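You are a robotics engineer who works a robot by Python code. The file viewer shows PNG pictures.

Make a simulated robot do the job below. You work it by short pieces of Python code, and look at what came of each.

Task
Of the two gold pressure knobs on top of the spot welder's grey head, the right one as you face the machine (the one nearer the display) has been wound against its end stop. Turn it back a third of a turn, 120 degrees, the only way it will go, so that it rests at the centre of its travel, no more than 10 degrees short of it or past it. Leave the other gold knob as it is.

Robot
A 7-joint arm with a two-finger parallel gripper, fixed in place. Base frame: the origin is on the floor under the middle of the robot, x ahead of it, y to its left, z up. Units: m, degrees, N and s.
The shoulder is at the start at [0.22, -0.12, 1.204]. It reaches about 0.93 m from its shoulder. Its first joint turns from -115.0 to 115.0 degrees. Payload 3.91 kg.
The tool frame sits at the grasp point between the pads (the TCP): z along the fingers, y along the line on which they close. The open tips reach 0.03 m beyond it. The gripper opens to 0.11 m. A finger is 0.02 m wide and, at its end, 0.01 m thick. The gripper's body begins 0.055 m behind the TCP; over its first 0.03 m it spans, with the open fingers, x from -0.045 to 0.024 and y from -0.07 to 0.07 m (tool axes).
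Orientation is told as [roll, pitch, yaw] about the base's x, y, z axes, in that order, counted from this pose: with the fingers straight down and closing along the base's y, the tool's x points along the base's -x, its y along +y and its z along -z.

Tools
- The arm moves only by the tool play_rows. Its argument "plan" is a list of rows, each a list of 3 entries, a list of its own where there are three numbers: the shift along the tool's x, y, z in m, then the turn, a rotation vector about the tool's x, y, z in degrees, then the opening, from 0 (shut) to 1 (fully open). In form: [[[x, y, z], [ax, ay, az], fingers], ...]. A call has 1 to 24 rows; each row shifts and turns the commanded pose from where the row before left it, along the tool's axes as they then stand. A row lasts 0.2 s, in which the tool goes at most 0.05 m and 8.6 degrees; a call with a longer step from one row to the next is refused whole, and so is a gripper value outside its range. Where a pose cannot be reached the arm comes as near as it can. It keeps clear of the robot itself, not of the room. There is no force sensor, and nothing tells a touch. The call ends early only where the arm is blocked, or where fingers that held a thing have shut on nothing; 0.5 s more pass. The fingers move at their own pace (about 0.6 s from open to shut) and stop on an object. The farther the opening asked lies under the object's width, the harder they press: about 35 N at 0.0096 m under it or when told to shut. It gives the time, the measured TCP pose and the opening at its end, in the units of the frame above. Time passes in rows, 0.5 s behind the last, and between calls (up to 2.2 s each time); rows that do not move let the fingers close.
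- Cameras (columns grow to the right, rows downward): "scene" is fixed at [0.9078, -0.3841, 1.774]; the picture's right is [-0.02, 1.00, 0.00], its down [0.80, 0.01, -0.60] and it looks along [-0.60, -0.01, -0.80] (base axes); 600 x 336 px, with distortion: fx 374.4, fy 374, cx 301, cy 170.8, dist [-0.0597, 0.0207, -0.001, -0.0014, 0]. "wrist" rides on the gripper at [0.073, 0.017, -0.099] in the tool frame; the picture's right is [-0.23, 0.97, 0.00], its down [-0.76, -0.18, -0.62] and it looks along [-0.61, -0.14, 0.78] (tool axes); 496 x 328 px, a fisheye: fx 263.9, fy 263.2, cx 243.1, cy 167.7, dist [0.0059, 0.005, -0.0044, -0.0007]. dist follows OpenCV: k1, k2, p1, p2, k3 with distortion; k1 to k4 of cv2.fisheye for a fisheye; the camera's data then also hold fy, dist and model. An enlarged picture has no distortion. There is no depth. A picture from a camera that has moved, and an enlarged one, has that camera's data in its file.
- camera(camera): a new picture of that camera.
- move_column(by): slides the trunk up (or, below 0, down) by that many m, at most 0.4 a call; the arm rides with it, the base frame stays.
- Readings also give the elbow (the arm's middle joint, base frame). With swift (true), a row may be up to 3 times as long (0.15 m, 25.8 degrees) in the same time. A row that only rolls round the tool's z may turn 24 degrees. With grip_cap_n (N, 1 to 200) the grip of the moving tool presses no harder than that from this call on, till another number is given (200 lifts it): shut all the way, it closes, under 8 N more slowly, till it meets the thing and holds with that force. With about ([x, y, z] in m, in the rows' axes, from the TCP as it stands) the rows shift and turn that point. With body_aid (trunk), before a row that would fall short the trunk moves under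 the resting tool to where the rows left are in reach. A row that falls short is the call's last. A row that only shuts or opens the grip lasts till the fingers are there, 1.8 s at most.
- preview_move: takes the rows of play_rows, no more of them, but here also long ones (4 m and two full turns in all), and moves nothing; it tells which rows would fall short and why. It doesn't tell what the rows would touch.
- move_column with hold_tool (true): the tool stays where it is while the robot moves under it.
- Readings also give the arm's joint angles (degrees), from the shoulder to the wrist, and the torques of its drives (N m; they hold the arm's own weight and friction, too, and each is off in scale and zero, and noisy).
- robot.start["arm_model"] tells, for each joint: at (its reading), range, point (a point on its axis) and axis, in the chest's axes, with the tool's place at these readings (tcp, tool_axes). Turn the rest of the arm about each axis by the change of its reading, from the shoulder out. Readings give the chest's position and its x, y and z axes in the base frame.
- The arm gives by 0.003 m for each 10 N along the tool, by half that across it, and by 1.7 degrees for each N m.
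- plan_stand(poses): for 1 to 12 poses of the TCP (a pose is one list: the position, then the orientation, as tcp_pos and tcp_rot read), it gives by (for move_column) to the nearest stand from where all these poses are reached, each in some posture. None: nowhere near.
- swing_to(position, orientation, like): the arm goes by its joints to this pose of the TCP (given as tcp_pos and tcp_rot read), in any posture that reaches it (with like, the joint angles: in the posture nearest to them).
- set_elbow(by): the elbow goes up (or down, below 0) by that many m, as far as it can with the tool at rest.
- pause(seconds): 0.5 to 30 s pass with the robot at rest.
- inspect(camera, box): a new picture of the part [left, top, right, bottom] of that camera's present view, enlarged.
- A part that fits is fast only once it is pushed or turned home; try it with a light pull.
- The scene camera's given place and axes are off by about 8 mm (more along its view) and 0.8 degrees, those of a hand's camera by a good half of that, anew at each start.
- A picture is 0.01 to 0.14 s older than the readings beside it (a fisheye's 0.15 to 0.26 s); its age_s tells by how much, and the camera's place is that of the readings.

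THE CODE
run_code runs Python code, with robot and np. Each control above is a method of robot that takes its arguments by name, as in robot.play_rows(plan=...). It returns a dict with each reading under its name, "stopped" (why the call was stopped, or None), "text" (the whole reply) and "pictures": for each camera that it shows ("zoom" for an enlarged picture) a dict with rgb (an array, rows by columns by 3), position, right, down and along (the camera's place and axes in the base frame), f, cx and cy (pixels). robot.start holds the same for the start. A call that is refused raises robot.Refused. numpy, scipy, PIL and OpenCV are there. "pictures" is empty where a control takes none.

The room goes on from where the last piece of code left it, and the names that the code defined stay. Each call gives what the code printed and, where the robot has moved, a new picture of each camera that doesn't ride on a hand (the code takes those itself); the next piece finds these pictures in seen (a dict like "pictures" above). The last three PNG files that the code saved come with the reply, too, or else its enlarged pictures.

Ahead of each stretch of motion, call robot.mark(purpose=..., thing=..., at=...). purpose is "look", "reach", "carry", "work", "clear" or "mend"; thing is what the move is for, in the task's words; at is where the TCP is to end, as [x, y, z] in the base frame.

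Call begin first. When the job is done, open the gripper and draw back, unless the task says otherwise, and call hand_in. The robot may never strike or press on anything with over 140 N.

Request:
begin()

```text
The code runs in /workdir/runs/start0.
clock: 0.0
tcp_pos: [0.1748, -0.528, 1.2696]
tcp_rot: [0.1, 0.0, 0.0]
width: 0.11
joint angles: [76.6, 7.6, -21.8, 106.8, 3.1, 66.2, -99.5]
joint torques: [0.29, -13.19, -0.93, -4.5, -0.09, 0.17, 0.0]
elbow: [0.2288, -0.2042, 1.5767]
trunk travel left (down, up): [-0.779, 0.211]
chest position: [0.2206, -0.0018, 1.2039]
chest axes: [[1.0, 0.0002, -0.0004], [-0.0002, 1.0, 0.001], [0.0004, -0.001, 1.0]]
at 0 s; pictures: scene
```

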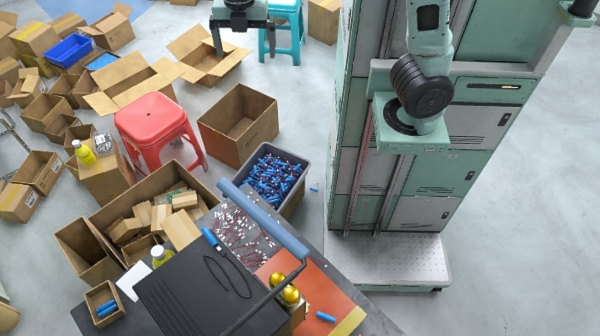

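```python
import numpy as np, cv2
from PIL import Image
print({k:v for k,v in robot.start.items() if k!='pictures'})
s=robot.camera(camera='scene')
print(s['text'])
p=s['pictures']['scene']
print({k:v for k,v in p.items() if k!='rgb'})
Image.fromarray(p['rgb']).resize((1500,840),Image.LANCZOS).save('s.png')
z=robot.inspect(camera='scene',box=[235,250,335,336])
print({k:v for k,v in z['pictures']['zoom'].items() if k!='rgb'})
Image.fromarray(z['pictures']['zoom']['rgb']).save('z.png')
w=robot.camera(camera='wrist')
print({k:v for k,v in w['pictures']['wrist'].items() if k!='rgb'})
Image.fromarray(w['pictures']['wrist']['rgb']).resize((992,656),Image.LANCZOS).save('w.png')
```

```text
{'stopped': None, 'text': 'clock: 0.0\ntcp_pos: [0.1748, -0.528, 1.2696]\ntcp_rot: [0.1, 0.0, 0.0]\nwidth: 0.11\njoint angles: [76.6, 7.6, -21.8, 106.8, 3.1, 66.2, -99.5]\njoint torques: [0.29, -13.19, -0.93, -4.5, -0.09, 0.17, 0.0]\nelbow: [0.2288, -0.2042, 1.5767]\ntrunk travel left (down, up): [-0.779, 0.211]\nchest position: [0.2206, -0.0018, 1.2039]\nchest axes: [[1.0, 0.0002, -0.0004], [-0.0002, 1.0, 0.001], [0.0004, -0.001, 1.0]]', 'clock': 0.0, 'tcp_pos': [0.1748, -0.528, 1.2696], 'tcp_rot': [0.1, 0.0, 0.0], 'width': 0.11, 'joint angles': [76.6, 7.6, -21.8, 106.8, 3.1, 66.2, -99.5], 'joint torques': [0.29, -13.19, -0.93, -4.5, -0.09, 0.17, 0.0], 'elbow': [0.2288, -0.2042, 1.5767], 'trunk travel left (down, up)': [-0.779, 0.211], 'chest position': [0.2206, -0.0018, 1.2039], 'chest axes': [[1.0, 0.0002, -0.0004], [-0.0002, 1.0, 0.001], [0.0004, -0.001, 1.0]], 'arm_model': {'at': [76.64, 7.59, -21.79, 106.82, 3.07, 66.15, -99.5], 'range': [[-112.0, 112.0], [-18.0, 155.0], [-147.0, 147.0], [2.0, 147.0], [-164.0, 164.0], [-115.0, 115.0], [-172.0, 172.0]], 'point': [[-0.0004, -0.1189, -0.0996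], [-0.0005, -0.1188, 0.0004], [0.003, -0.1334, 0.1139], [0.0054, -0.2048, 0.3741], [-0.0115, -0.318, 0.3651], [-0.0462, -0.5257, 0.2723], [-0.0462, -0.5258, 0.2023]], 'axis': [[0.0004, -0.001, -1.0], [0.973, 0.231, 0.0002], [0.0301, -0.1276, 0.9914], [0.9885, -0.1435, -0.0485], [-0.1508, -0.9025, -0.4034], [0.9863, -0.165, 0.0004], [0.0003, -0.001, -1.0]], 'slides': [False, False, False, False, False, False, False], 'tcp': [-0.0461, -0.5259, 0.0673], 'tool_axes': [[-1.0, 0.0, -0.0003], [0.0, 1.0, -0.001], [0.0003, -0.001, -1.0]]}}
taken
{'position': array([ 0.9078, -0.3841,  1.774 ]), 'right': array([-0.0169,  0.9999,  0.    ]), 'down': array([ 0.7983,  0.0135, -0.6022]), 'along': array([-0.6021, -0.0102, -0.7984]), 'f': 374.4, 'cx': 301.0, 'cy': 170.8, 'fy': 374.0, 'dist': array([-0.0597,  0.0207, -0.001 , -0.0014,  0.    ]), 'model': 'radial', 'age_s': 0.031}
{'position': array([ 0.9078, -0.3841,  1.774 ]), 'right': array([-0.0169,  0.9999,  0.    ]), 'down': array([ 0.7983,  0.0135, -0.6022]), 'along': array([-0.6021, -0.0102, -0.7984]), 'f': 1409.6, 'cx': 360.5, 'cy': -299.5, 'age_s': 0.031}
{'position': array([ 0.1028, -0.5132,  1.3674]), 'right': array([0.2275, 0.9738, 0.002 ]), 'down': array([ 0.7615, -0.1792,  0.6229]), 'along': array([ 0.6069, -0.1401, -0.7823]), 'f': 263.9, 'cx': 243.1, 'cy': 167.7, 'fy': 263.2, 'dist': array([ 0.0059,  0.005 , -0.0044, -0.0007]), 'model': 'fisheye', 'age_s': 0.218}
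at 0 s; pictures: s.png, z.png, w.png
```

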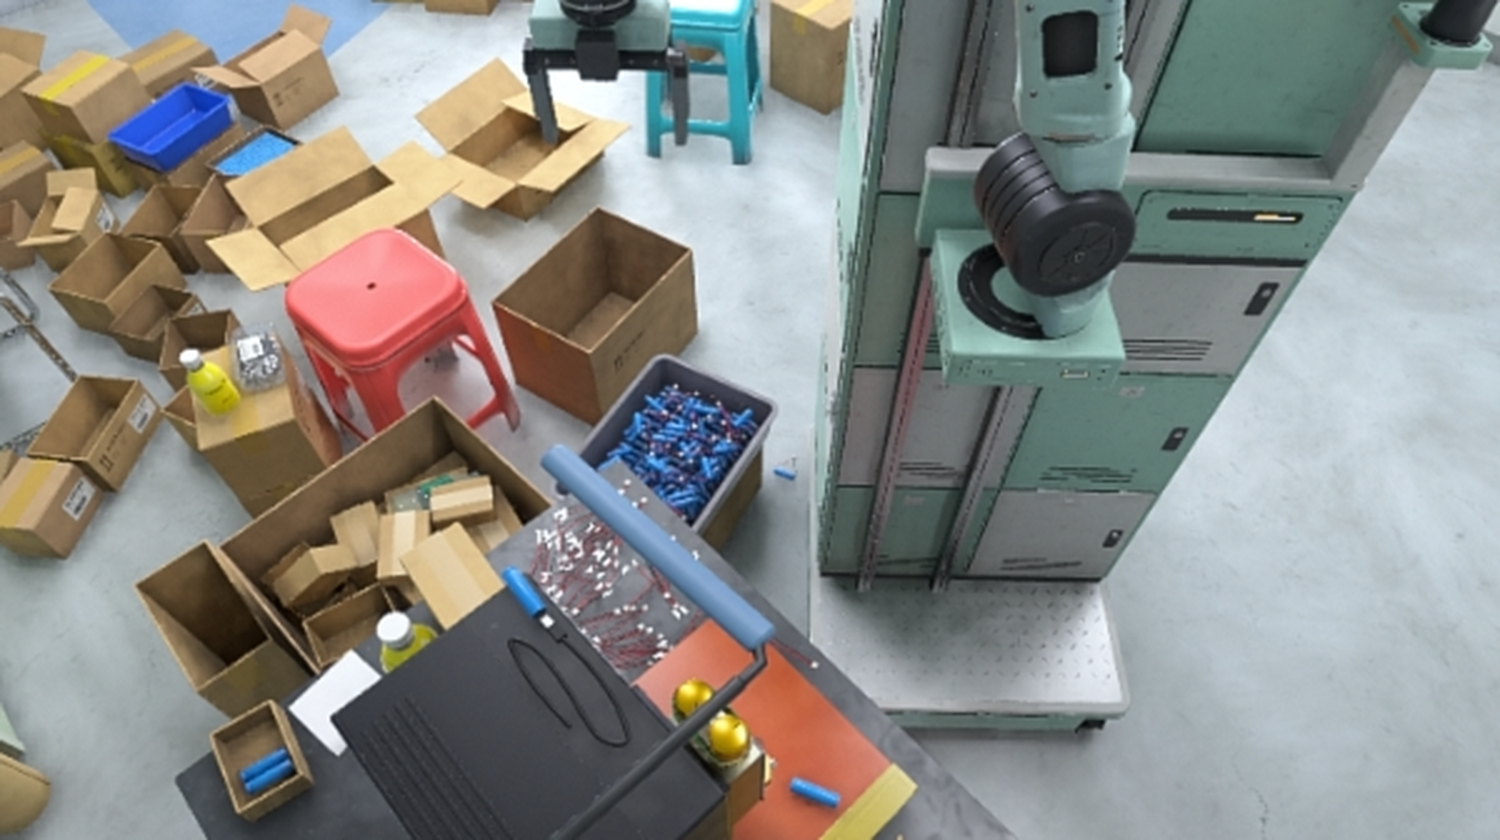

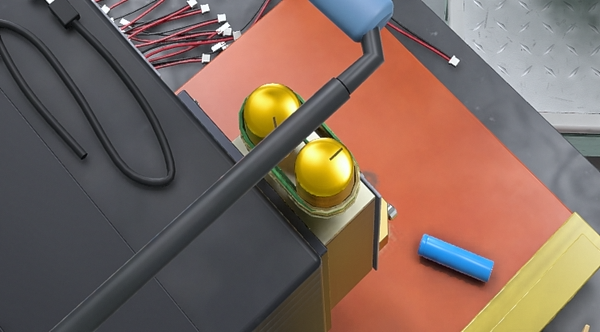

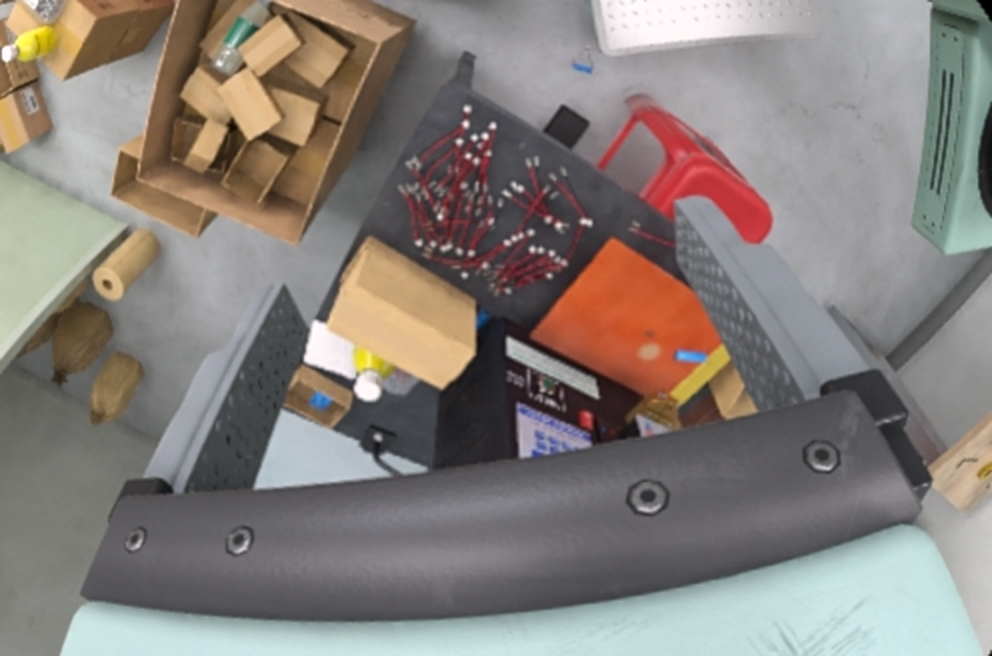

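```python
def zoom(cam,box,name):
    z=robot.inspect(camera=cam,box=box)['pictures']['zoom']
    im=Image.fromarray(z['rgb']); im.resize((im.width*2,im.height*2),Image.LANCZOS).save(name)
    print(name,z['rgb'].shape,{k:v for k,v in z.items() if k!='rgb'})
    return z
S0=p; W0=w['pictures']['wrist']
zs1=zoom('scene',[255,262,315,318],'a.png')
zs2=zoom('scene',[180,165,380,336],'b.png')
zw1=zoom('wrist',[200,130,400,260],'c.png')
```

```text
a.png (332, 600, 3) {'position': array([ 0.9078, -0.3841,  1.774 ]), 'right': array([-0.0169,  0.9999,  0.    ]), 'down': array([ 0.7983,  0.0135, -0.6022]), 'along': array([-0.6021, -0.0102, -0.7984]), 'f': 2171.3, 'cx': 393.1, 'cy': -531.7, 'age_s': 0.031}
b.png (332, 600, 3) {'position': array([ 0.9078, -0.3841,  1.774 ]), 'right': array([-0.0169,  0.9999,  0.    ]), 'down': array([ 0.7983,  0.0135, -0.6022]), 'along': array([-0.6021, -0.0102, -0.7984]), 'f': 713.8, 'cx': 340.4, 'cy': 11.0, 'age_s': 0.031}
c.png (496, 496, 3) {'position': array([ 0.1028, -0.5132,  1.3674]), 'right': array([0.2275, 0.9738, 0.002 ]), 'down': array([ 0.7615, -0.1792,  0.6229]), 'along': array([ 0.6069, -0.1401, -0.7823]), 'f': 564.0, 'cx': 96.6, 'cy': 176.2, 'age_s': 0.218}
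at 0 s; pictures: a.png, b.png, c.png
```

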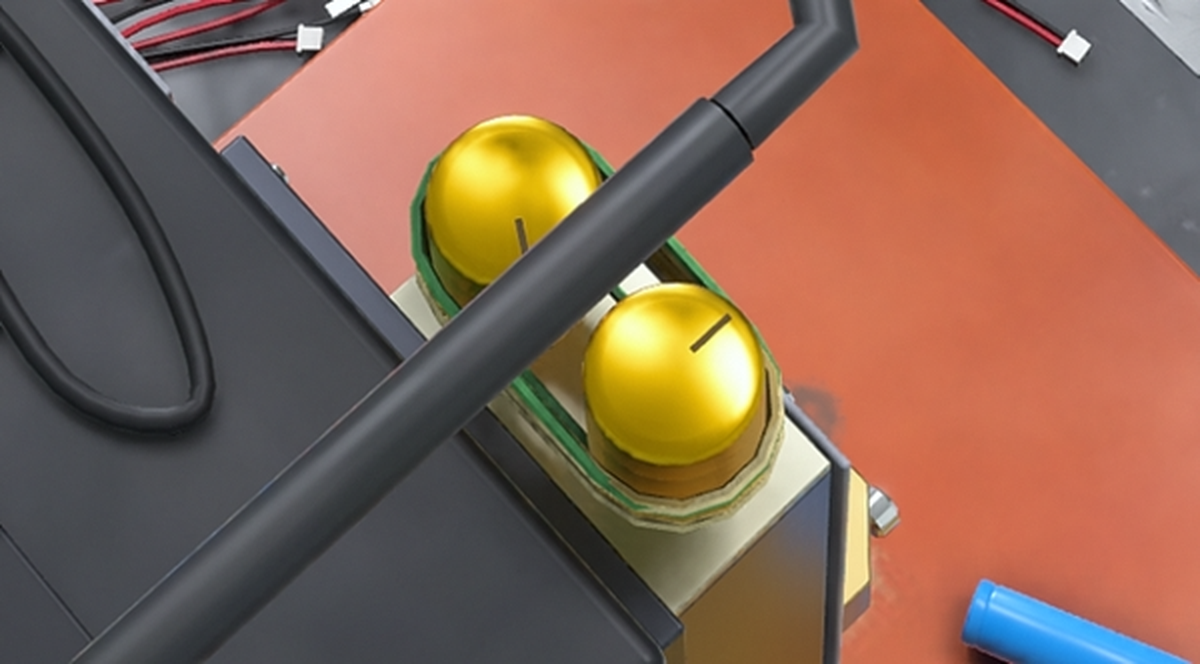

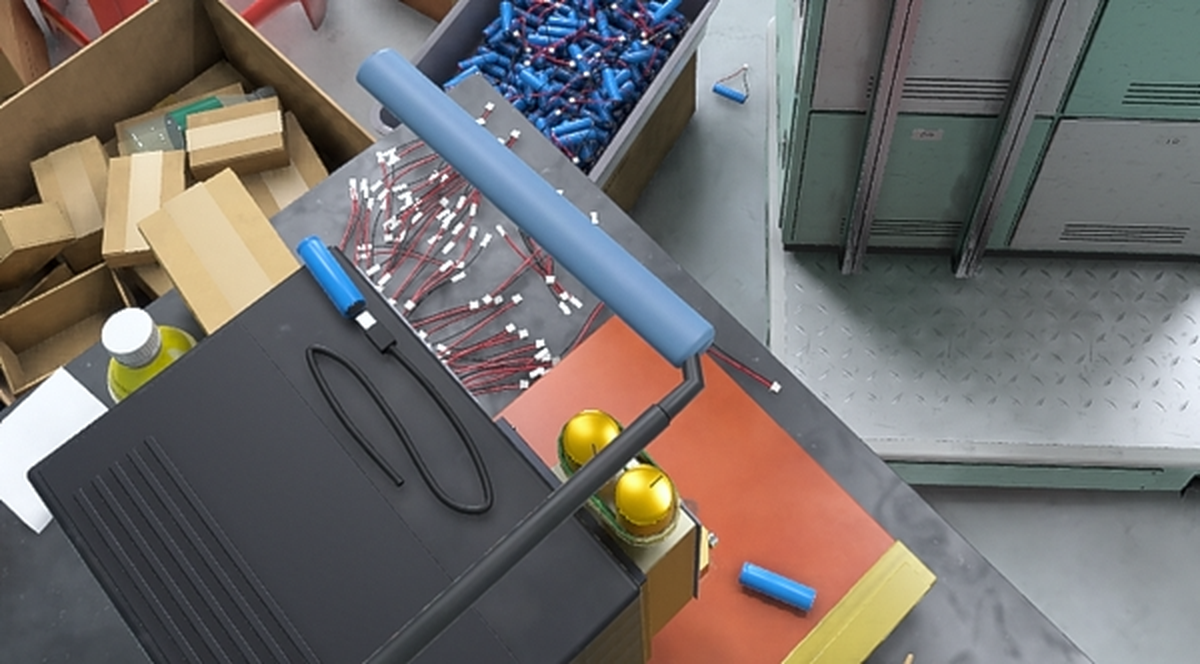

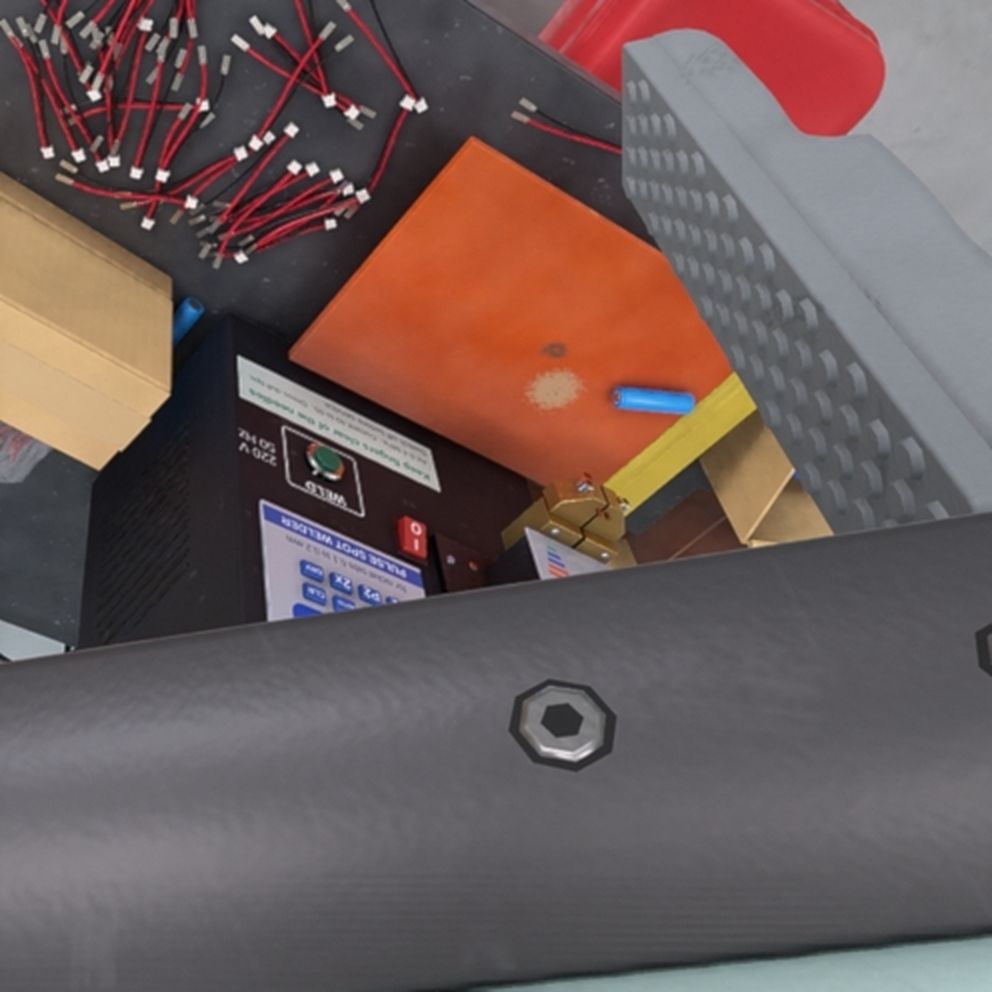

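```python
def ray(P,u,v,sc=1):
    u=(u+0.5)/sc-0.5; v=(v+0.5)/sc-0.5
    if 'dist' in P:
        K=np.array([[P['f'],0,P['cx']],[0,P['fy'],P['cy']],[0,0,1]])
        pt=np.array([[[u,v]]],float)
        if P['model']=='fisheye': x,y=cv2.fisheye.undistortPoints(pt,K,np.array(P['dist']))[0,0]
        else: x,y=cv2.undistortPoints(pt,K,np.array(P['dist']))[0,0]
    else: x=(u-P['cx'])/P['f']; y=(v-P['cy'])/P['f']
    d=x*P['right']+y*P['down']+P['along']; return np.array(P['position']),d/np.linalg.norm(d)
def tri(*rs):
    A=np.zeros((3,3));b=np.zeros(3)
    for o,d in rs:
        M=np.eye(3)-np.outer(d,d);A+=M;b+=M@o
    X=np.linalg.solve(A,b)
    return X.round(4),[round(float(np.linalg.norm(np.cross(X-o,d))),4) for o,d in rs]
def atz(r,z): o,d=r; return (o+d*(z-o[2])/d[2]).round(4)
def proj(P,X,sc=1):
    X=np.atleast_2d(X)-P['position']; c=np.stack([X@P['right'],X@P['down'],X@P['along']],1)
    if 'dist' in P:
        K=np.array([[P['f'],0,P['cx']],[0,P['fy'],P['cy']],[0,0,1]])
        if P['model']=='fisheye': uv=cv2.fisheye.projectPoints(c[None],np.zeros(3),np.zeros(3),K,np.array(P['dist']))[0][0]
        else: uv=cv2.projectPoints(c,np.zeros(3),np.zeros(3),K,np.array(P['dist']))[0][:,0]
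    else: uv=np.stack([c[:,0]/c[:,2]*P['f']+P['cx'],c[:,1]/c[:,2]*P['f']+P['cy']],1)
    return (uv+0.5)*sc-0.5
print('mat corner',tri(ray(zs2,615,315,2),ray(zw1,472,137,2)))
print('batt',tri(ray(zs2,778,587,2),ray(zw1,654,401,2)))
print('stain',tri(ray(zs1,815,405,2),ray(zw1,553,349,2)))
print('screw',tri(ray(zs1,885,511,2),ray(zw1,622,505,2)))
print('screw',tri(ray(zs1,885,511,2),ray(zw1,604,553,2)))
print('bottle cap',tri(ray(zs2,128,331,2),ray(W0,368,390,2)))
print('table corner',tri(ray(zs2,478,72,2),ray(W0,447,82,2)))
for z in [0.95,1.0,1.05,1.1,1.15,1.2,1.25,1.3]:
    print(z,'k1',atz(ray(zs1,513,200,2),z),'k2',atz(ray(zs1,673,372,2),z),'corner',atz(ray(zs2,335,247,2),z),atz(ray(zs2,640,590,2),z),'lamp',atz(ray(zs2,375,65,2),z),atz(ray(zs2,695,345,2),z))
```

```text
mat corner (array([ 0.4374, -0.4342,  0.7869]), [0.0077, 0.0077])
batt (array([ 0.6413, -0.3276,  0.812 ]), [0.0019, 0.0019])
stain (array([ 0.5873, -0.387 ,  0.8056]), [0.0038, 0.0038])
screw (array([ 0.6385, -0.372 ,  0.8977]), [0.0029, 0.0029])
screw (array([ 0.6478, -0.381 ,  0.9232]), [0.0115, 0.0115])
bottle cap (array([ 0.5111, -0.7566,  0.9049]), [0.0027, 0.0027])
table corner (array([ 0.2049, -0.5762,  0.7673]), [0.0051, 0.0051])
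0.95 k1 [ 0.5956 -0.4428  0.95  ] k2 [ 0.6287 -0.4105  0.95  ] corner [ 0.4719 -0.6153  0.95  ] [ 0.6821 -0.4109  0.95  ] lamp [ 0.3277 -0.6105  0.95  ] [ 0.5357 -0.3819  0.95  ]
1.0 k1 [ 0.6145 -0.4392  1.    ] k2 [ 0.6456 -0.4089  1.    ] corner [ 0.4983 -0.6013  1.    ] [ 0.6958 -0.4093  1.    ] lamp [ 0.3629 -0.5968  1.    ] [ 0.5583 -0.3821  1.    ]
1.05 k1 [ 0.6335 -0.4356  1.05  ] k2 [ 0.6625 -0.4073  1.05  ] corner [ 0.5248 -0.5873  1.05  ] [ 0.7095 -0.4077  1.05  ] lamp [ 0.3981 -0.5831  1.05  ] [ 0.5809 -0.3822  1.05  ]
1.1 k1 [ 0.6524 -0.4321  1.1   ] k2 [ 0.6795 -0.4057  1.1   ] corner [ 0.5512 -0.5732  1.1   ] [ 0.7232 -0.406   1.1   ] lamp [ 0.4333 -0.5693  1.1   ] [ 0.6035 -0.3823  1.1   ]
1.15 k1 [ 0.6714 -0.4285  1.15  ] k2 [ 0.6964 -0.4041  1.15  ] corner [ 0.5777 -0.5592  1.15  ] [ 0.7369 -0.4044  1.15  ] lamp [ 0.4685 -0.5556  1.15  ] [ 0.626  -0.3825  1.15  ]
1.2 k1 [ 0.6903 -0.425   1.2   ] k2 [ 0.7133 -0.4025  1.2   ] corner [ 0.6041 -0.5452  1.2   ] [ 0.7506 -0.4028  1.2   ] lamp [ 0.5037 -0.5418  1.2   ] [ 0.6486 -0.3826  1.2   ]
1.25 k1 [ 0.7093 -0.4214  1.25  ] k2 [ 0.7303 -0.4009  1.25  ] corner [ 0.6306 -0.5311  1.25  ] [ 0.7643 -0.4011  1.25  ] lamp [ 0.5389 -0.5281  1.25  ] [ 0.6712 -0.3827  1.25  ]
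1.3 k1 [ 0.7282 -0.4178  1.3   ] k2 [ 0.7472 -0.3993  1.3   ] corner [ 0.657  -0.5171  1.3   ] [ 0.778  -0.3995  1.3   ] lamp [ 0.5741 -0.5144  1.3   ] [ 0.6938 -0.3829  1.3   ]
at 0 s; pictures: none, as the robot has not moved
```

```python
from scipy.spatial.transform import Rotation as Rot, Slerp
R0=np.diag([-1.,1,-1])
def Rof(rpy): return Rot.from_euler('xyz',rpy,degrees=True).as_matrix()@R0
def rpyof(R): return Rot.from_matrix(R@R0).as_euler('xyz',degrees=True).round(2)
def rows_from(poses,p,R):
    rows=[]
    for (q,Q,g) in poses:
        rows.append([(R.T@(q-p)).tolist(),Rot.from_matrix(R.T@Q).as_rotvec(degrees=True).tolist(),float(g)]); p,R=q,Q
    return rows
def seg(p,R,g,q,Q,h,n,ease=True):
    sl=Slerp([0,1],Rot.from_matrix([R,Q])); out=[]
    for i in range(1,n+1):
        t=i/n
        if ease: t=0.5*t+0.5*(3*t*t-2*t**3)
        out.append((p+(q-p)*t,sl(min(t,1)).as_matrix(),g+(h-g)*t))
    return out
AM=robot.start['arm_model']
def fk(q,chest=np.array([0.2206,-0.0018,1.2039])):
    R=np.eye(3);t=np.zeros(3);pts=[];axs=[]
    for i in range(7):
        a=np.array(AM['axis'][i]);a=a/np.linalg.norm(a);c=np.array(AM['point'][i])
        pts.append(R@c+t+chest);axs.append(R@a)
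        Ri=Rot.from_rotvec(a*np.radians(q[i]-AM['at'][i])).as_matrix()
        t=t+R@(c-Ri@c);R=R@Ri
    return R@np.array(AM['tcp'])+t+chest,R@np.array(AM['tool_axes']).T,np.array(pts),np.array(axs)
print(fk(AM['at'])[:3])
for z in (0.78,0.79,0.80): print('welder bottom corner',atz(ray(zw1,228,318,2),z))
cur_p=np.array(robot.start['tcp_pos']);cur_R=Rof(robot.start['tcp_rot'])
P1=np.array([0.33,-0.47,1.27]);R1=Rof([0,-32,0])
poses=seg(cur_p,cur_R,1,P1,R1,1,6)
rows=rows_from(poses,cur_p,cur_R)
print(robot.preview_move(plan=rows)['text'])
zs3=zoom('scene',[190,0,300,65],'a.png')
```

```text
(array([ 0.1745, -0.5277,  1.2712]), array([[-1.e+00,  0.e+00,  3.e-04],
       [ 0.e+00,  1.e+00, -1.e-03],
       [-3.e-04, -1.e-03, -1.e+00]]), array([[ 0.2202, -0.1207,  1.1043],
       [ 0.2201, -0.1206,  1.2043],
       [ 0.2236, -0.1352,  1.3178],
       [ 0.226 , -0.2066,  1.578 ],
       [ 0.2091, -0.3198,  1.569 ],
       [ 0.1744, -0.5275,  1.4762],
       [ 0.1744, -0.5276,  1.4062]]))
welder bottom corner [ 0.5354 -0.5901  0.78  ]
welder bottom corner [ 0.528  -0.5888  0.79  ]
welder bottom corner [ 0.5207 -0.5875  0.8   ]
every row is in reach
a.png (332, 600, 3) {'position': array([ 0.9078, -0.3841,  1.774 ]), 'right': array([-0.0169,  0.9999,  0.    ]), 'down': array([ 0.7983,  0.0135, -0.6022]), 'along': array([-0.6021, -0.0102, -0.7984]), 'f': 1852.4, 'cx': 580.3, 'cy': 857.9, 'age_s': 0.031}
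at 0 s; pictures: scene, a.png
```

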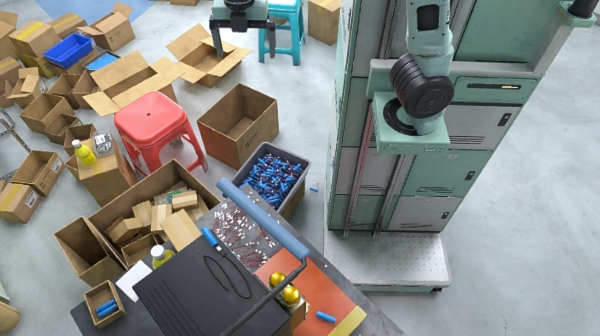

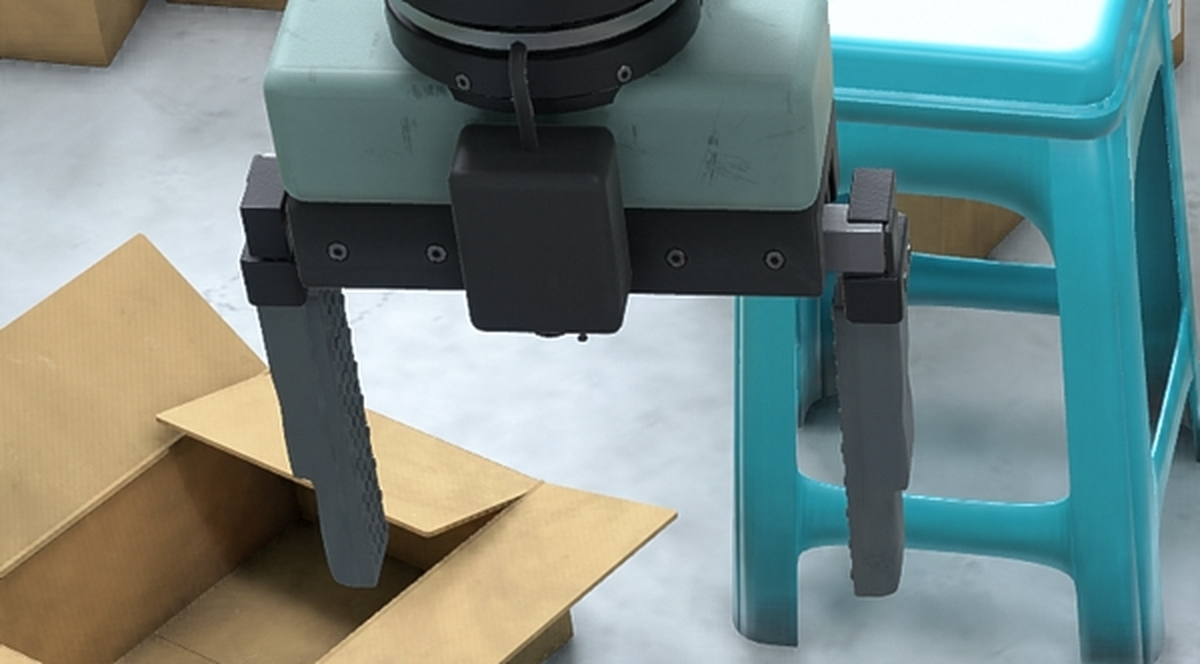

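```python
robot.mark(purpose='look',thing='right gold pressure knob and the lamp over it',at=P1.tolist())
r=robot.play_rows(plan=rows);print(r['text'])
cur_p,cur_R=P1,R1
W1=robot.camera(camera='wrist')['pictures']['wrist']
Image.fromarray(W1['rgb']).resize((1488,984),Image.LANCZOS).save('w.png')
```

```text
clock: 2.4
tcp_pos: [0.3315, -0.4693, 1.269]
tcp_rot: [-0.3, -31.8, 0.1]
width: 0.11
joint angles: [72.4, -0.1, -17.3, 121.0, 36.1, 63.7, -107.5]
joint torques: [0.22, -10.55, -0.61, -4.2, 0.3, 0.49, 0.06]
elbow: [0.219, -0.1561, 1.5846]
joints allow a turn about the tool's z of: [280.0, -60.0]
trunk travel left (down, up): [-0.779, 0.211]
chest position: [0.2206, -0.0017, 1.2039]
chest axes: [[1.0, 0.0, -0.0004], [0.0, 1.0, 0.0008], [0.0004, -0.0008, 1.0]]
at 2 s; pictures: scene, w.png
```

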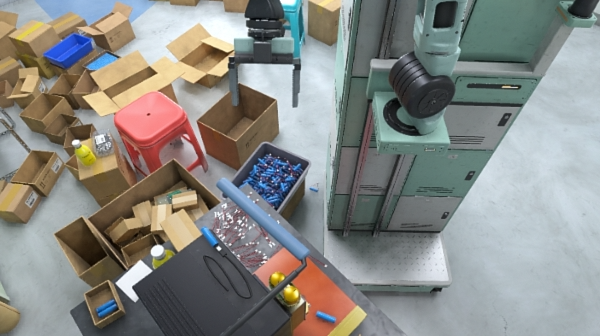

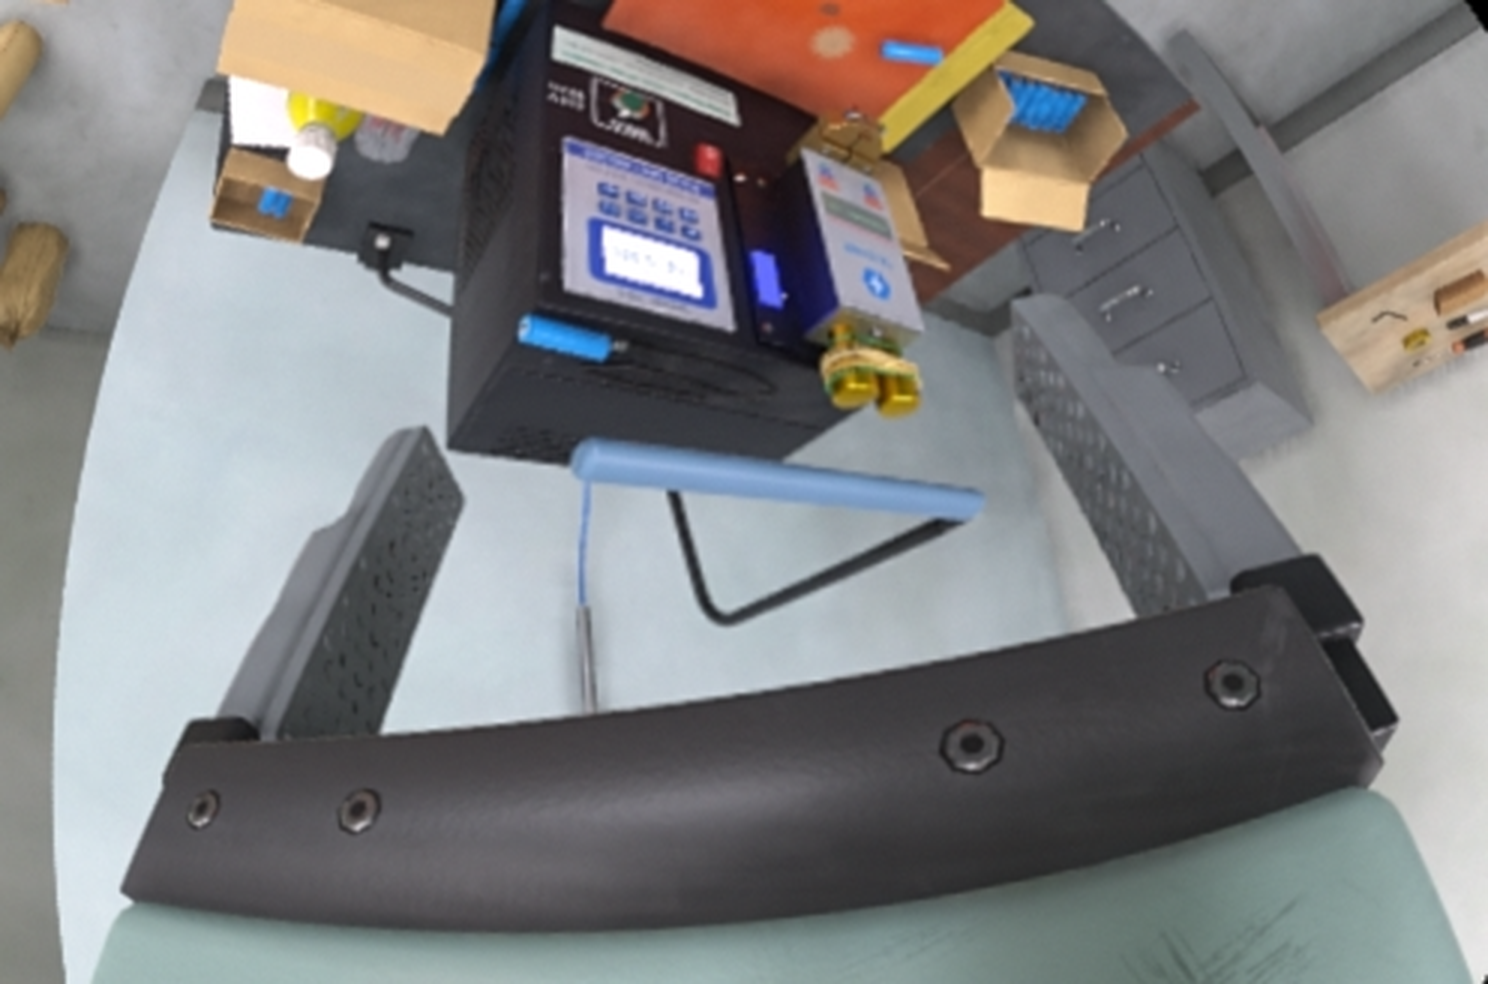

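```python
zw2=zoom('wrist',[260,92,320,152],'a.png')
zw3=zoom('wrist',[170,60,340,220],'b.png')
zs4=zoom('scene',[210,20,320,115],'c.png')
```

```text
a.png (496, 496, 3) {'position': array([ 0.2155, -0.4525,  1.3134]), 'right': array([0.1943, 0.9741, 0.1154]), 'down': array([ 0.3162, -0.1735,  0.9327]), 'along': array([ 0.9286, -0.1447, -0.3417]), 'f': 1850.3, 'cx': -97.1, 'cy': 585.0, 'age_s': 0.229}
b.png (496, 496, 3) {'position': array([ 0.2155, -0.4525,  1.3134]), 'right': array([0.1943, 0.9741, 0.1154]), 'down': array([ 0.3162, -0.1735,  0.9327]), 'along': array([ 0.9286, -0.1447, -0.3417]), 'f': 698.8, 'cx': 210.5, 'cy': 333.0, 'age_s': 0.229}
c.png (332, 600, 3) {'position': array([ 0.9078, -0.3841,  1.774 ]), 'right': array([-0.0169,  0.9999,  0.    ]), 'down': array([ 0.7983,  0.0135, -0.6022]), 'along': array([-0.6021, -0.0102, -0.7984]), 'f': 1285.9, 'cx': 424.7, 'cy': 523.9, 'age_s': 0.042}
at 2 s; pictures: a.png, b.png, c.png
```

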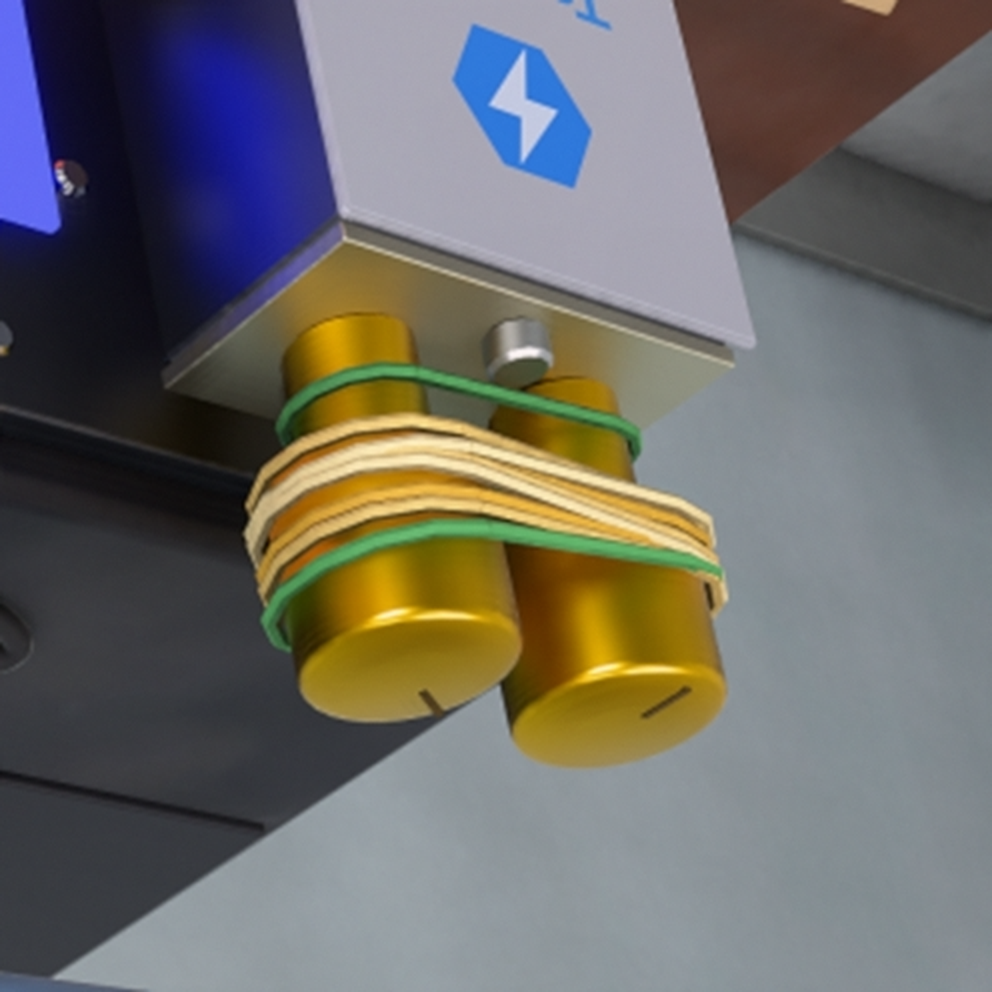

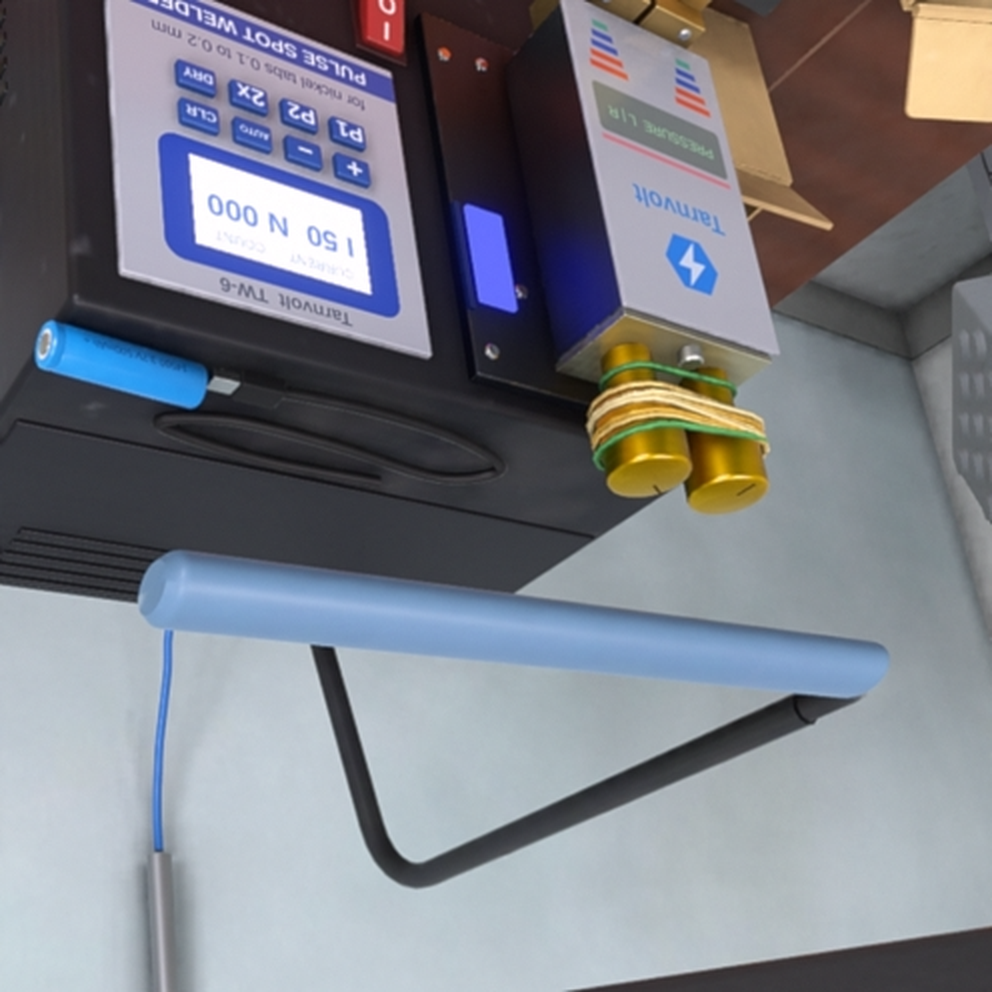

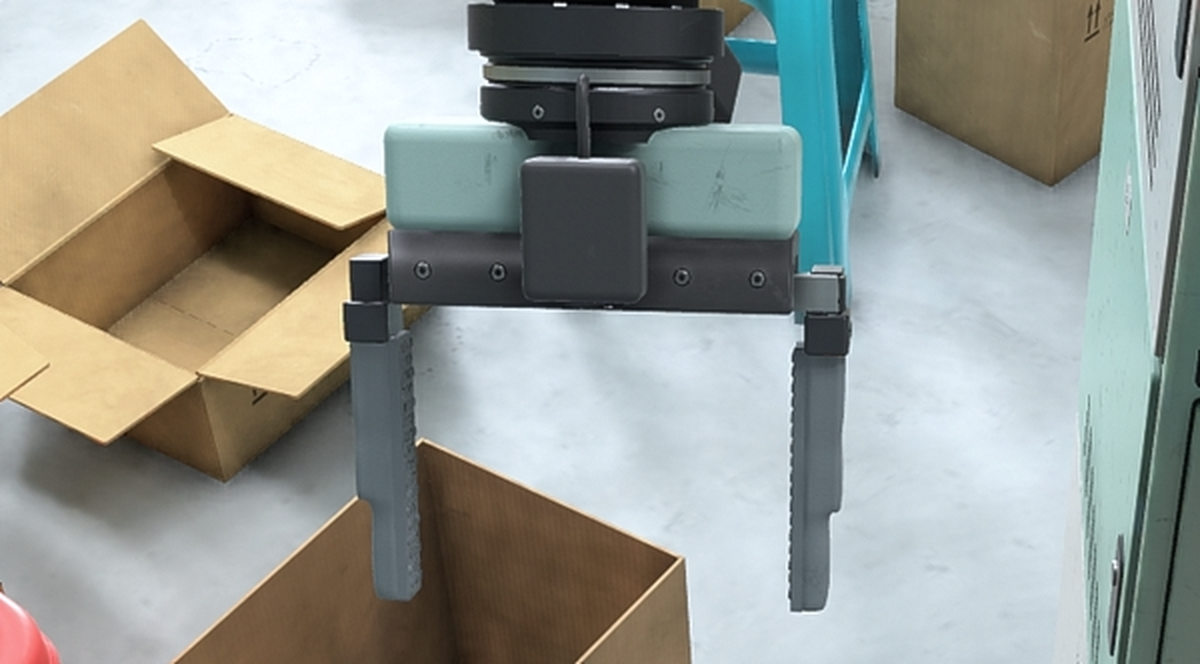

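```python
print('k1 top',tri(ray(zs1,513,200,2),ray(zw2,411,668,2)))
print('k2 top',tri(ray(zs1,673,372,2),ray(zw2,618,716,2)))
print('k1 mark in',tri(ray(zs1,518,219,2),ray(zw2,423,691,2)))
print('k2 mark in',tri(ray(zs1,693,350,2),ray(zw2,643,716,2)))
print('k2 mark out',tri(ray(zs1,730,316,2),ray(zw2,690,689,2)))
print('head corner FL',tri(ray(zs1,832,465,2),ray(zw2,733,364,2)))
print('head corner BR',tri(ray(zs1,390,296,2),ray(zw2,165,385,2)))
print('lamp end far',tri(ray(zs2,374,64,2),ray(zw3,155,592,2)))
print('lamp end near',tri(ray(zs2,697,347,2),ray(zw3,872,670,2)))
print('lamp arm collar',tri(ray(zs1,727,124,2),ray(zw3,805,709,2)))
print('top corner',tri(ray(zs2,335,247,2),ray(zw3,75,300,2)))
print('battery end',tri(ray(zs2,308,245,2),ray(zw3,46,346,2)))
print('usb',tri(ray(zs2,366,320,2),ray(zw3,224,385,2)))
print('cable end',tri(ray(zs2,401,484,2),ray(zw3,380,479,2)))
print('wrist-wrist')
print('DRY',tri(ray(zw1,312,572,2),ray(zw3,196,78,2)))
print('2x',tri(ray(zw1,342,583,2),ray(zw3,249,96,2)))
print('switch O',tri(ray(zw1,415,529,2),ray(zw3,388,3,2)))
print('screw',tri(ray(zw1,451,560,2),ray(zw3,444,53,2)))
print('screw',tri(ray(zw1,604,553,2),ray(zw3,685,35,2)))
print('batt',tri(ray(zw1,654,401,2),ray(W1,912,53,3)), tri(ray(zs2,778,587,2),ray(W1,912,53,3)))
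print('clamp',tri(ray(W0,378,436,2),ray(W1,383,242,3)))
```

```text
k1 top (array([ 0.6522, -0.4333,  1.0993]), [0.0011, 0.0011])
k2 top (array([ 0.6792, -0.4066,  1.099 ]), [0.001, 0.001])
k1 mark in (array([ 0.656 , -0.4322,  1.1011]), [0.0011, 0.0011])
k2 mark in (array([ 0.6764, -0.4037,  1.101 ]), [0.001, 0.001])
k2 mark out (array([ 0.671 , -0.3978,  1.101 ]), [0.0008, 0.0008])
head corner FL (array([ 0.6778, -0.3816,  1.0507]), [0.0011, 0.0011])
head corner BR (array([ 0.6511, -0.4573,  1.0517]), [0.0019, 0.0019])
lamp end far (array([ 0.4898, -0.5502,  1.1829]), [0.003, 0.003])
lamp end near (array([ 0.6419, -0.3808,  1.1835]), [0.0009, 0.0009])
lamp arm collar (array([ 0.6727, -0.3975,  1.1835]), [0.0009, 0.0009])
top corner (array([ 0.5332, -0.5853,  1.0677]), [0.0029, 0.0029])
battery end (array([ 0.5376, -0.597 ,  1.0777]), [0.0025, 0.0025])
usb (array([ 0.5806, -0.5586,  1.0751]), [0.0018, 0.0018])
cable end (array([ 0.6668, -0.5283,  1.0721]), [0.0013, 0.0013])
wrist-wrist
DRY (array([ 0.5547, -0.5546,  0.9815]), [0.0019, 0.0019])
2x (array([ 0.5668, -0.541 ,  0.9818]), [0.0017, 0.0017])
switch O (array([ 0.6087, -0.497 ,  0.9157]), [0.0019, 0.0019])
screw (array([ 0.6203, -0.4804,  0.933 ]), [0.0018, 0.0018])
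screw (array([ 0.6602, -0.3895,  0.9132]), [0.0007, 0.0007])
batt (array([ 0.6135, -0.3379,  0.8399]), [0.0012, 0.0012]) (array([ 0.6399, -0.3272,  0.8072]), [0.0018, 0.0018])
clamp (array([ 0.7287, -0.8502,  0.7824]), [0.0001, 0.0001])
at 2 s; pictures: none, as the robot has not moved
```

```python
def az(d): return round(float(np.degrees(np.arctan2(d[1],d[0]))),1)
zt=1.101
print('k2 mark',az(atz(ray(zs1,730,316,2),zt)-atz(ray(zs1,693,350,2),zt)),az(atz(ray(zw2,690,689,2),zt)-atz(ray(zw2,643,716,2),zt)))
print('k1 mark',az(atz(ray(zs1,525,251,2),zt)-atz(ray(zs1,518,219,2),zt)),az(atz(ray(zw2,441,714,2),zt)-atz(ray(zw2,423,691,2),zt)))
print('head front edge',az(atz(ray(zw2,733,364,2),1.051)-atz(ray(zw2,345,238,2),1.051)))
K=np.array([0.652,-0.4333,1.101])
yaw=-20
R2=Rof([0,-90,yaw]); A=R2[:,2];B=R2[:,1];print(R2.round(3))
wopen=0.092
P2=K-0.07*A+B*(-0.014-0.005+wopen/2)+np.array([0,0,-0.002]);print(P2)
def bez(cs,t):
    cs=[np.array(c) for c in cs]
    while len(cs)>1: cs=[a+(b-a)*t for a,b in zip(cs,cs[1:])]
    return cs[0]
n=14;poses=[];sl=Slerp([0,1],Rot.from_matrix([cur_R,R2]))
for i in range(1,n+1):
    t=i/n; t=0.5*t+0.5*(3*t*t-2*t**3); s=min(1,t/0.85); s=0.6*s+0.4*(2*s-s*s)
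    poses.append((bez([cur_p,cur_p+[0.05,0.04,-0.07],P2-0.15*A,P2],t),sl(min(s,1)).as_matrix(),1+(wopen/0.11-1)*min(1,i/4)))
rows=rows_from(poses,cur_p,cur_R)
def boxpts(x,y,z): return np.array(np.meshgrid(np.linspace(*x,6),np.linspace(*y,8),np.linspace(*z,8))).reshape(3,-1).T
HP=np.vstack([boxpts((-.01,.01),(.04,.07),(-.055,.03)),boxpts((-.01,.01),(-.07,-.04),(-.055,.03)),boxpts((-.045,.035),(-.07,.07),(-.11,-.05)),boxpts((0,.1),(-.015,.045),(-.13,-.075)),boxpts((-.05,.05),(-.05,.05),(-.25,-.11))])
def dseg(P,a,b):
    a=np.array(a);b=np.array(b);t=np.clip((P-a)@(b-a)/((b-a)@(b-a)),0,1);return np.linalg.norm(P-a-t[:,None]*(b-a),axis=1).min()
for (q,Q,g),rw in zip(poses,rows):
    P=HP@Q.T+q
    print(q.round(3),round(np.linalg.norm(rw[0]),3),round(np.linalg.norm(rw[1]),1),'lamp',round(dseg(P,[0.485,-0.555,1.183],[0.645,-0.378,1.183])-0.0125,3),'head',round(dseg(P,[0.627,-0.432,1.05],[0.627,-0.432,0.9]),3))
print(robot.preview_move(plan=rows+[[[0,0,0.045],[0,0,0],0.8],[[0,0,0.045],[0,0,0],0.8]]))
```

```text
k2 mark 134.0 132.0
k1 mark 14.3 15.1
head front edge 44.9
[[-0.     0.342  0.94 ]
 [ 0.     0.94  -0.342]
 [-1.     0.    -0.   ]]
[ 0.59545606 -0.38398689  1.099     ]
[ 0.337 -0.465  1.261] 0.013 4.3 lamp 0.127 head 0.326
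[ 0.346 -0.457  1.248] 0.017 5.4 lamp 0.117 head 0.311
[ 0.357 -0.446  1.233] 0.022 6.1 lamp 0.106 head 0.292
[ 0.371 -0.434  1.216] 0.026 6.6 lamp 0.095 head 0.271
[ 0.388 -0.42   1.197] 0.029 6.7 lamp 0.087 head 0.249
[ 0.407 -0.406  1.177] 0.031 6.6 lamp 0.083 head 0.224
[ 0.429 -0.393  1.158] 0.032 6.2 lamp 0.08 head 0.2
[ 0.452 -0.382  1.141] 0.031 5.7 lamp 0.077 head 0.176
[ 0.478 -0.374  1.126] 0.03 5.0 lamp 0.073 head 0.149
[ 0.504 -0.37   1.115] 0.029 4.3 lamp 0.068 head 0.121
[ 0.53  -0.37   1.107] 0.028 3.5 lamp 0.063 head 0.095
[ 0.555 -0.373  1.102] 0.026 0.7 lamp 0.06 head 0.072
[ 0.578 -0.378  1.1  ] 0.023 0.0 lamp 0.061 head 0.053
[ 0.595 -0.384  1.099] 0.019 0.0 lamp 0.053 head 0.043
{'stopped': None, 'text': 'would fall short: row 6, 7, 8, 9, 10, 11, 12 (row 6: joint 4 at its end (1 is at the shoulder); short by 0.03 m and 6.0 degrees; another posture of the arm reaches the last pose; with body_aid the robot looks for a place from which the rows are in reach)', 'would fall short': 'row 6, 7, 8, 9, 10, 11, 12 (row 6: joint 4 at its end (1 is at the shoulder); short by 0.03 m and 6.0 degrees; another posture of the arm reaches the last pose; with body_aid the robot looks for a place from which the rows are in reach)', 'pictures': {}}
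at 2 s; pictures: scene
```

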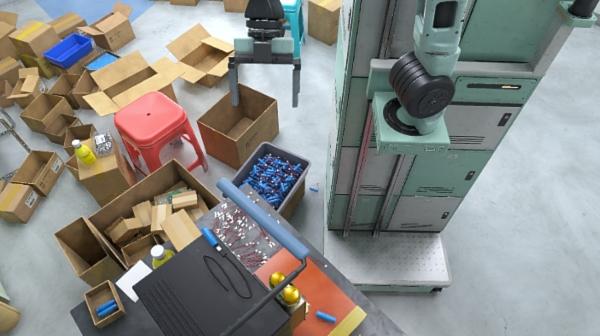

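```python
for j4 in (120,130,135,140,147):
    q=list(AM['at']);q[3]=j4;pts=fk(q)[2];print(j4,np.linalg.norm(pts[5]-pts[1]).round(3))
def ik(q,p,R,chest=np.array([0.2206,-0.0018,1.2039])):
    q=np.array(q,float)
    for _ in range(40):
        pp,RR,pts,axs=fk(q,chest)
        e=np.r_[p-pp,0.3*Rot.from_matrix(R@RR.T).as_rotvec()]
        J=np.vstack([np.cross(axs,pp-pts).T,0.3*axs.T])
        q+=np.degrees(0.5*J.T@np.linalg.solve(J@J.T+1e-5*np.eye(6),e))
    return q
yaw=0
R2=Rof([0,-90,yaw]); A=R2[:,2];B=R2[:,1]
wopen=0.086
P2=K-0.07*A+B*(-0.014-0.005+wopen/2)+np.array([0,0,-0.002]);print(P2)
n=13;poses=[];sl=Slerp([0,1],Rot.from_matrix([cur_R,R2]))
for i in range(1,n+1):
    t=i/n; t=0.5*t+0.5*(3*t*t-2*t**3); s=min(1,t/0.92); s=0.7*s+0.3*(2*s-s*s)
    poses.append((bez([cur_p,cur_p+[0.05,0.01,-0.08],P2-0.13*A+[0,-0.015,0],P2],t),sl(min(s,1)).as_matrix(),1+(wopen/0.11-1)*min(1,i/3)))
rows=rows_from(poses,cur_p,cur_R)
qq=r['joint angles']
for (q,Q,g),rw in zip(poses,rows):
    P=HP@Q.T+q;qq=ik(qq,q,Q)
    print(q.round(3),round(np.linalg.norm(rw[0]),3),round(np.linalg.norm(rw[1]),1),'lamp',round(dseg(P,[0.485,-0.555,1.183],[0.645,-0.378,1.183])-0.0125,3),'head',round(dseg(P,[0.627,-0.432,1.05],[0.627,-0.432,0.9]),3),'face',round(dseg(P,[0.533,-0.585,1.03],[0.70,-0.418,1.03]),3),qq.round(0),fk(qq)[2][3].round(2))
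print(robot.preview_move(plan=rows+[[[0,0,0.045],[0,0,0],0.8],[[0,0,0.045],[0,0,0],0.8]])['text'])
```

```text
120 0.428
130 0.375
135 0.348
140 0.32
147 0.28
[ 0.582  -0.4093  1.099 ]
[ 0.337 -0.468  1.259] 0.013 3.8 lamp 0.123 head 0.326 face 0.274 [  73.    1.  -18.  123.   41.   63. -113.] [ 0.22 -0.17  1.58]
[ 0.347 -0.466  1.244] 0.018 4.9 lamp 0.108 head 0.309 face 0.258 [  74.    3.  -18.  126.   48.   63. -119.] [ 0.23 -0.18  1.58]
[ 0.36  -0.462  1.226] 0.022 5.6 lamp 0.091 head 0.289 face 0.237 [  75.    6.  -18.  129.   57.   63. -128.] [ 0.23 -0.2   1.58]
[ 0.375 -0.457  1.206] 0.026 6.1 lamp 0.073 head 0.265 face 0.213 [  76.   10.  -17.  133.   65.   64. -137.] [ 0.23 -0.22  1.57]
[ 0.394 -0.452  1.185] 0.028 6.3 lamp 0.057 head 0.24 face 0.188 [  76.   14.  -15.  136.   74.   67. -147.] [ 0.24 -0.25  1.56]
[ 0.415 -0.445  1.164] 0.03 6.2 lamp 0.048 head 0.213 face 0.163 [  77.   20.  -13.  139.   83.   70. -157.] [ 0.25 -0.28  1.55]
[ 0.438 -0.438  1.145] 0.031 5.9 lamp 0.045 head 0.184 face 0.141 [  77.   26.  -10.  140.   90.   75. -165.] [ 0.26 -0.32  1.53]
[ 0.463 -0.431  1.129] 0.031 5.4 lamp 0.046 head 0.156 face 0.122 [  76.   32.   -7.  141.   97.   79. -172.] [ 0.27 -0.35  1.51]
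[ 0.49  -0.425  1.116] 0.03 4.9 lamp 0.05 head 0.125 face 0.104 [  75.   37.   -3.  141.  102.   82. -178.] [ 0.29 -0.37  1.49]
[ 0.516 -0.419  1.108] 0.029 4.2 lamp 0.049 head 0.097 face 0.088 [  73.   42.    0.  140.  107.   85. -181.] [ 0.3  -0.39  1.46]
[ 0.542 -0.415  1.102] 0.026 3.5 lamp 0.042 head 0.073 face 0.075 [  71.   45.    3.  138.  111.   88. -184.] [ 0.32 -0.4   1.45]
[ 0.564 -0.412  1.1  ] 0.023 1.3 lamp 0.035 head 0.055 face 0.067 [  70.   47.    5.  137.  114.   88. -185.] [ 0.33 -0.4   1.44]
[ 0.582 -0.409  1.099] 0.018 0.0 lamp 0.03 head 0.045 face 0.062 [  68.   47.    7.  136.  117.   87. -184.] [ 0.34 -0.4   1.44]
every row is in reach
at 2 s; pictures: scene
```

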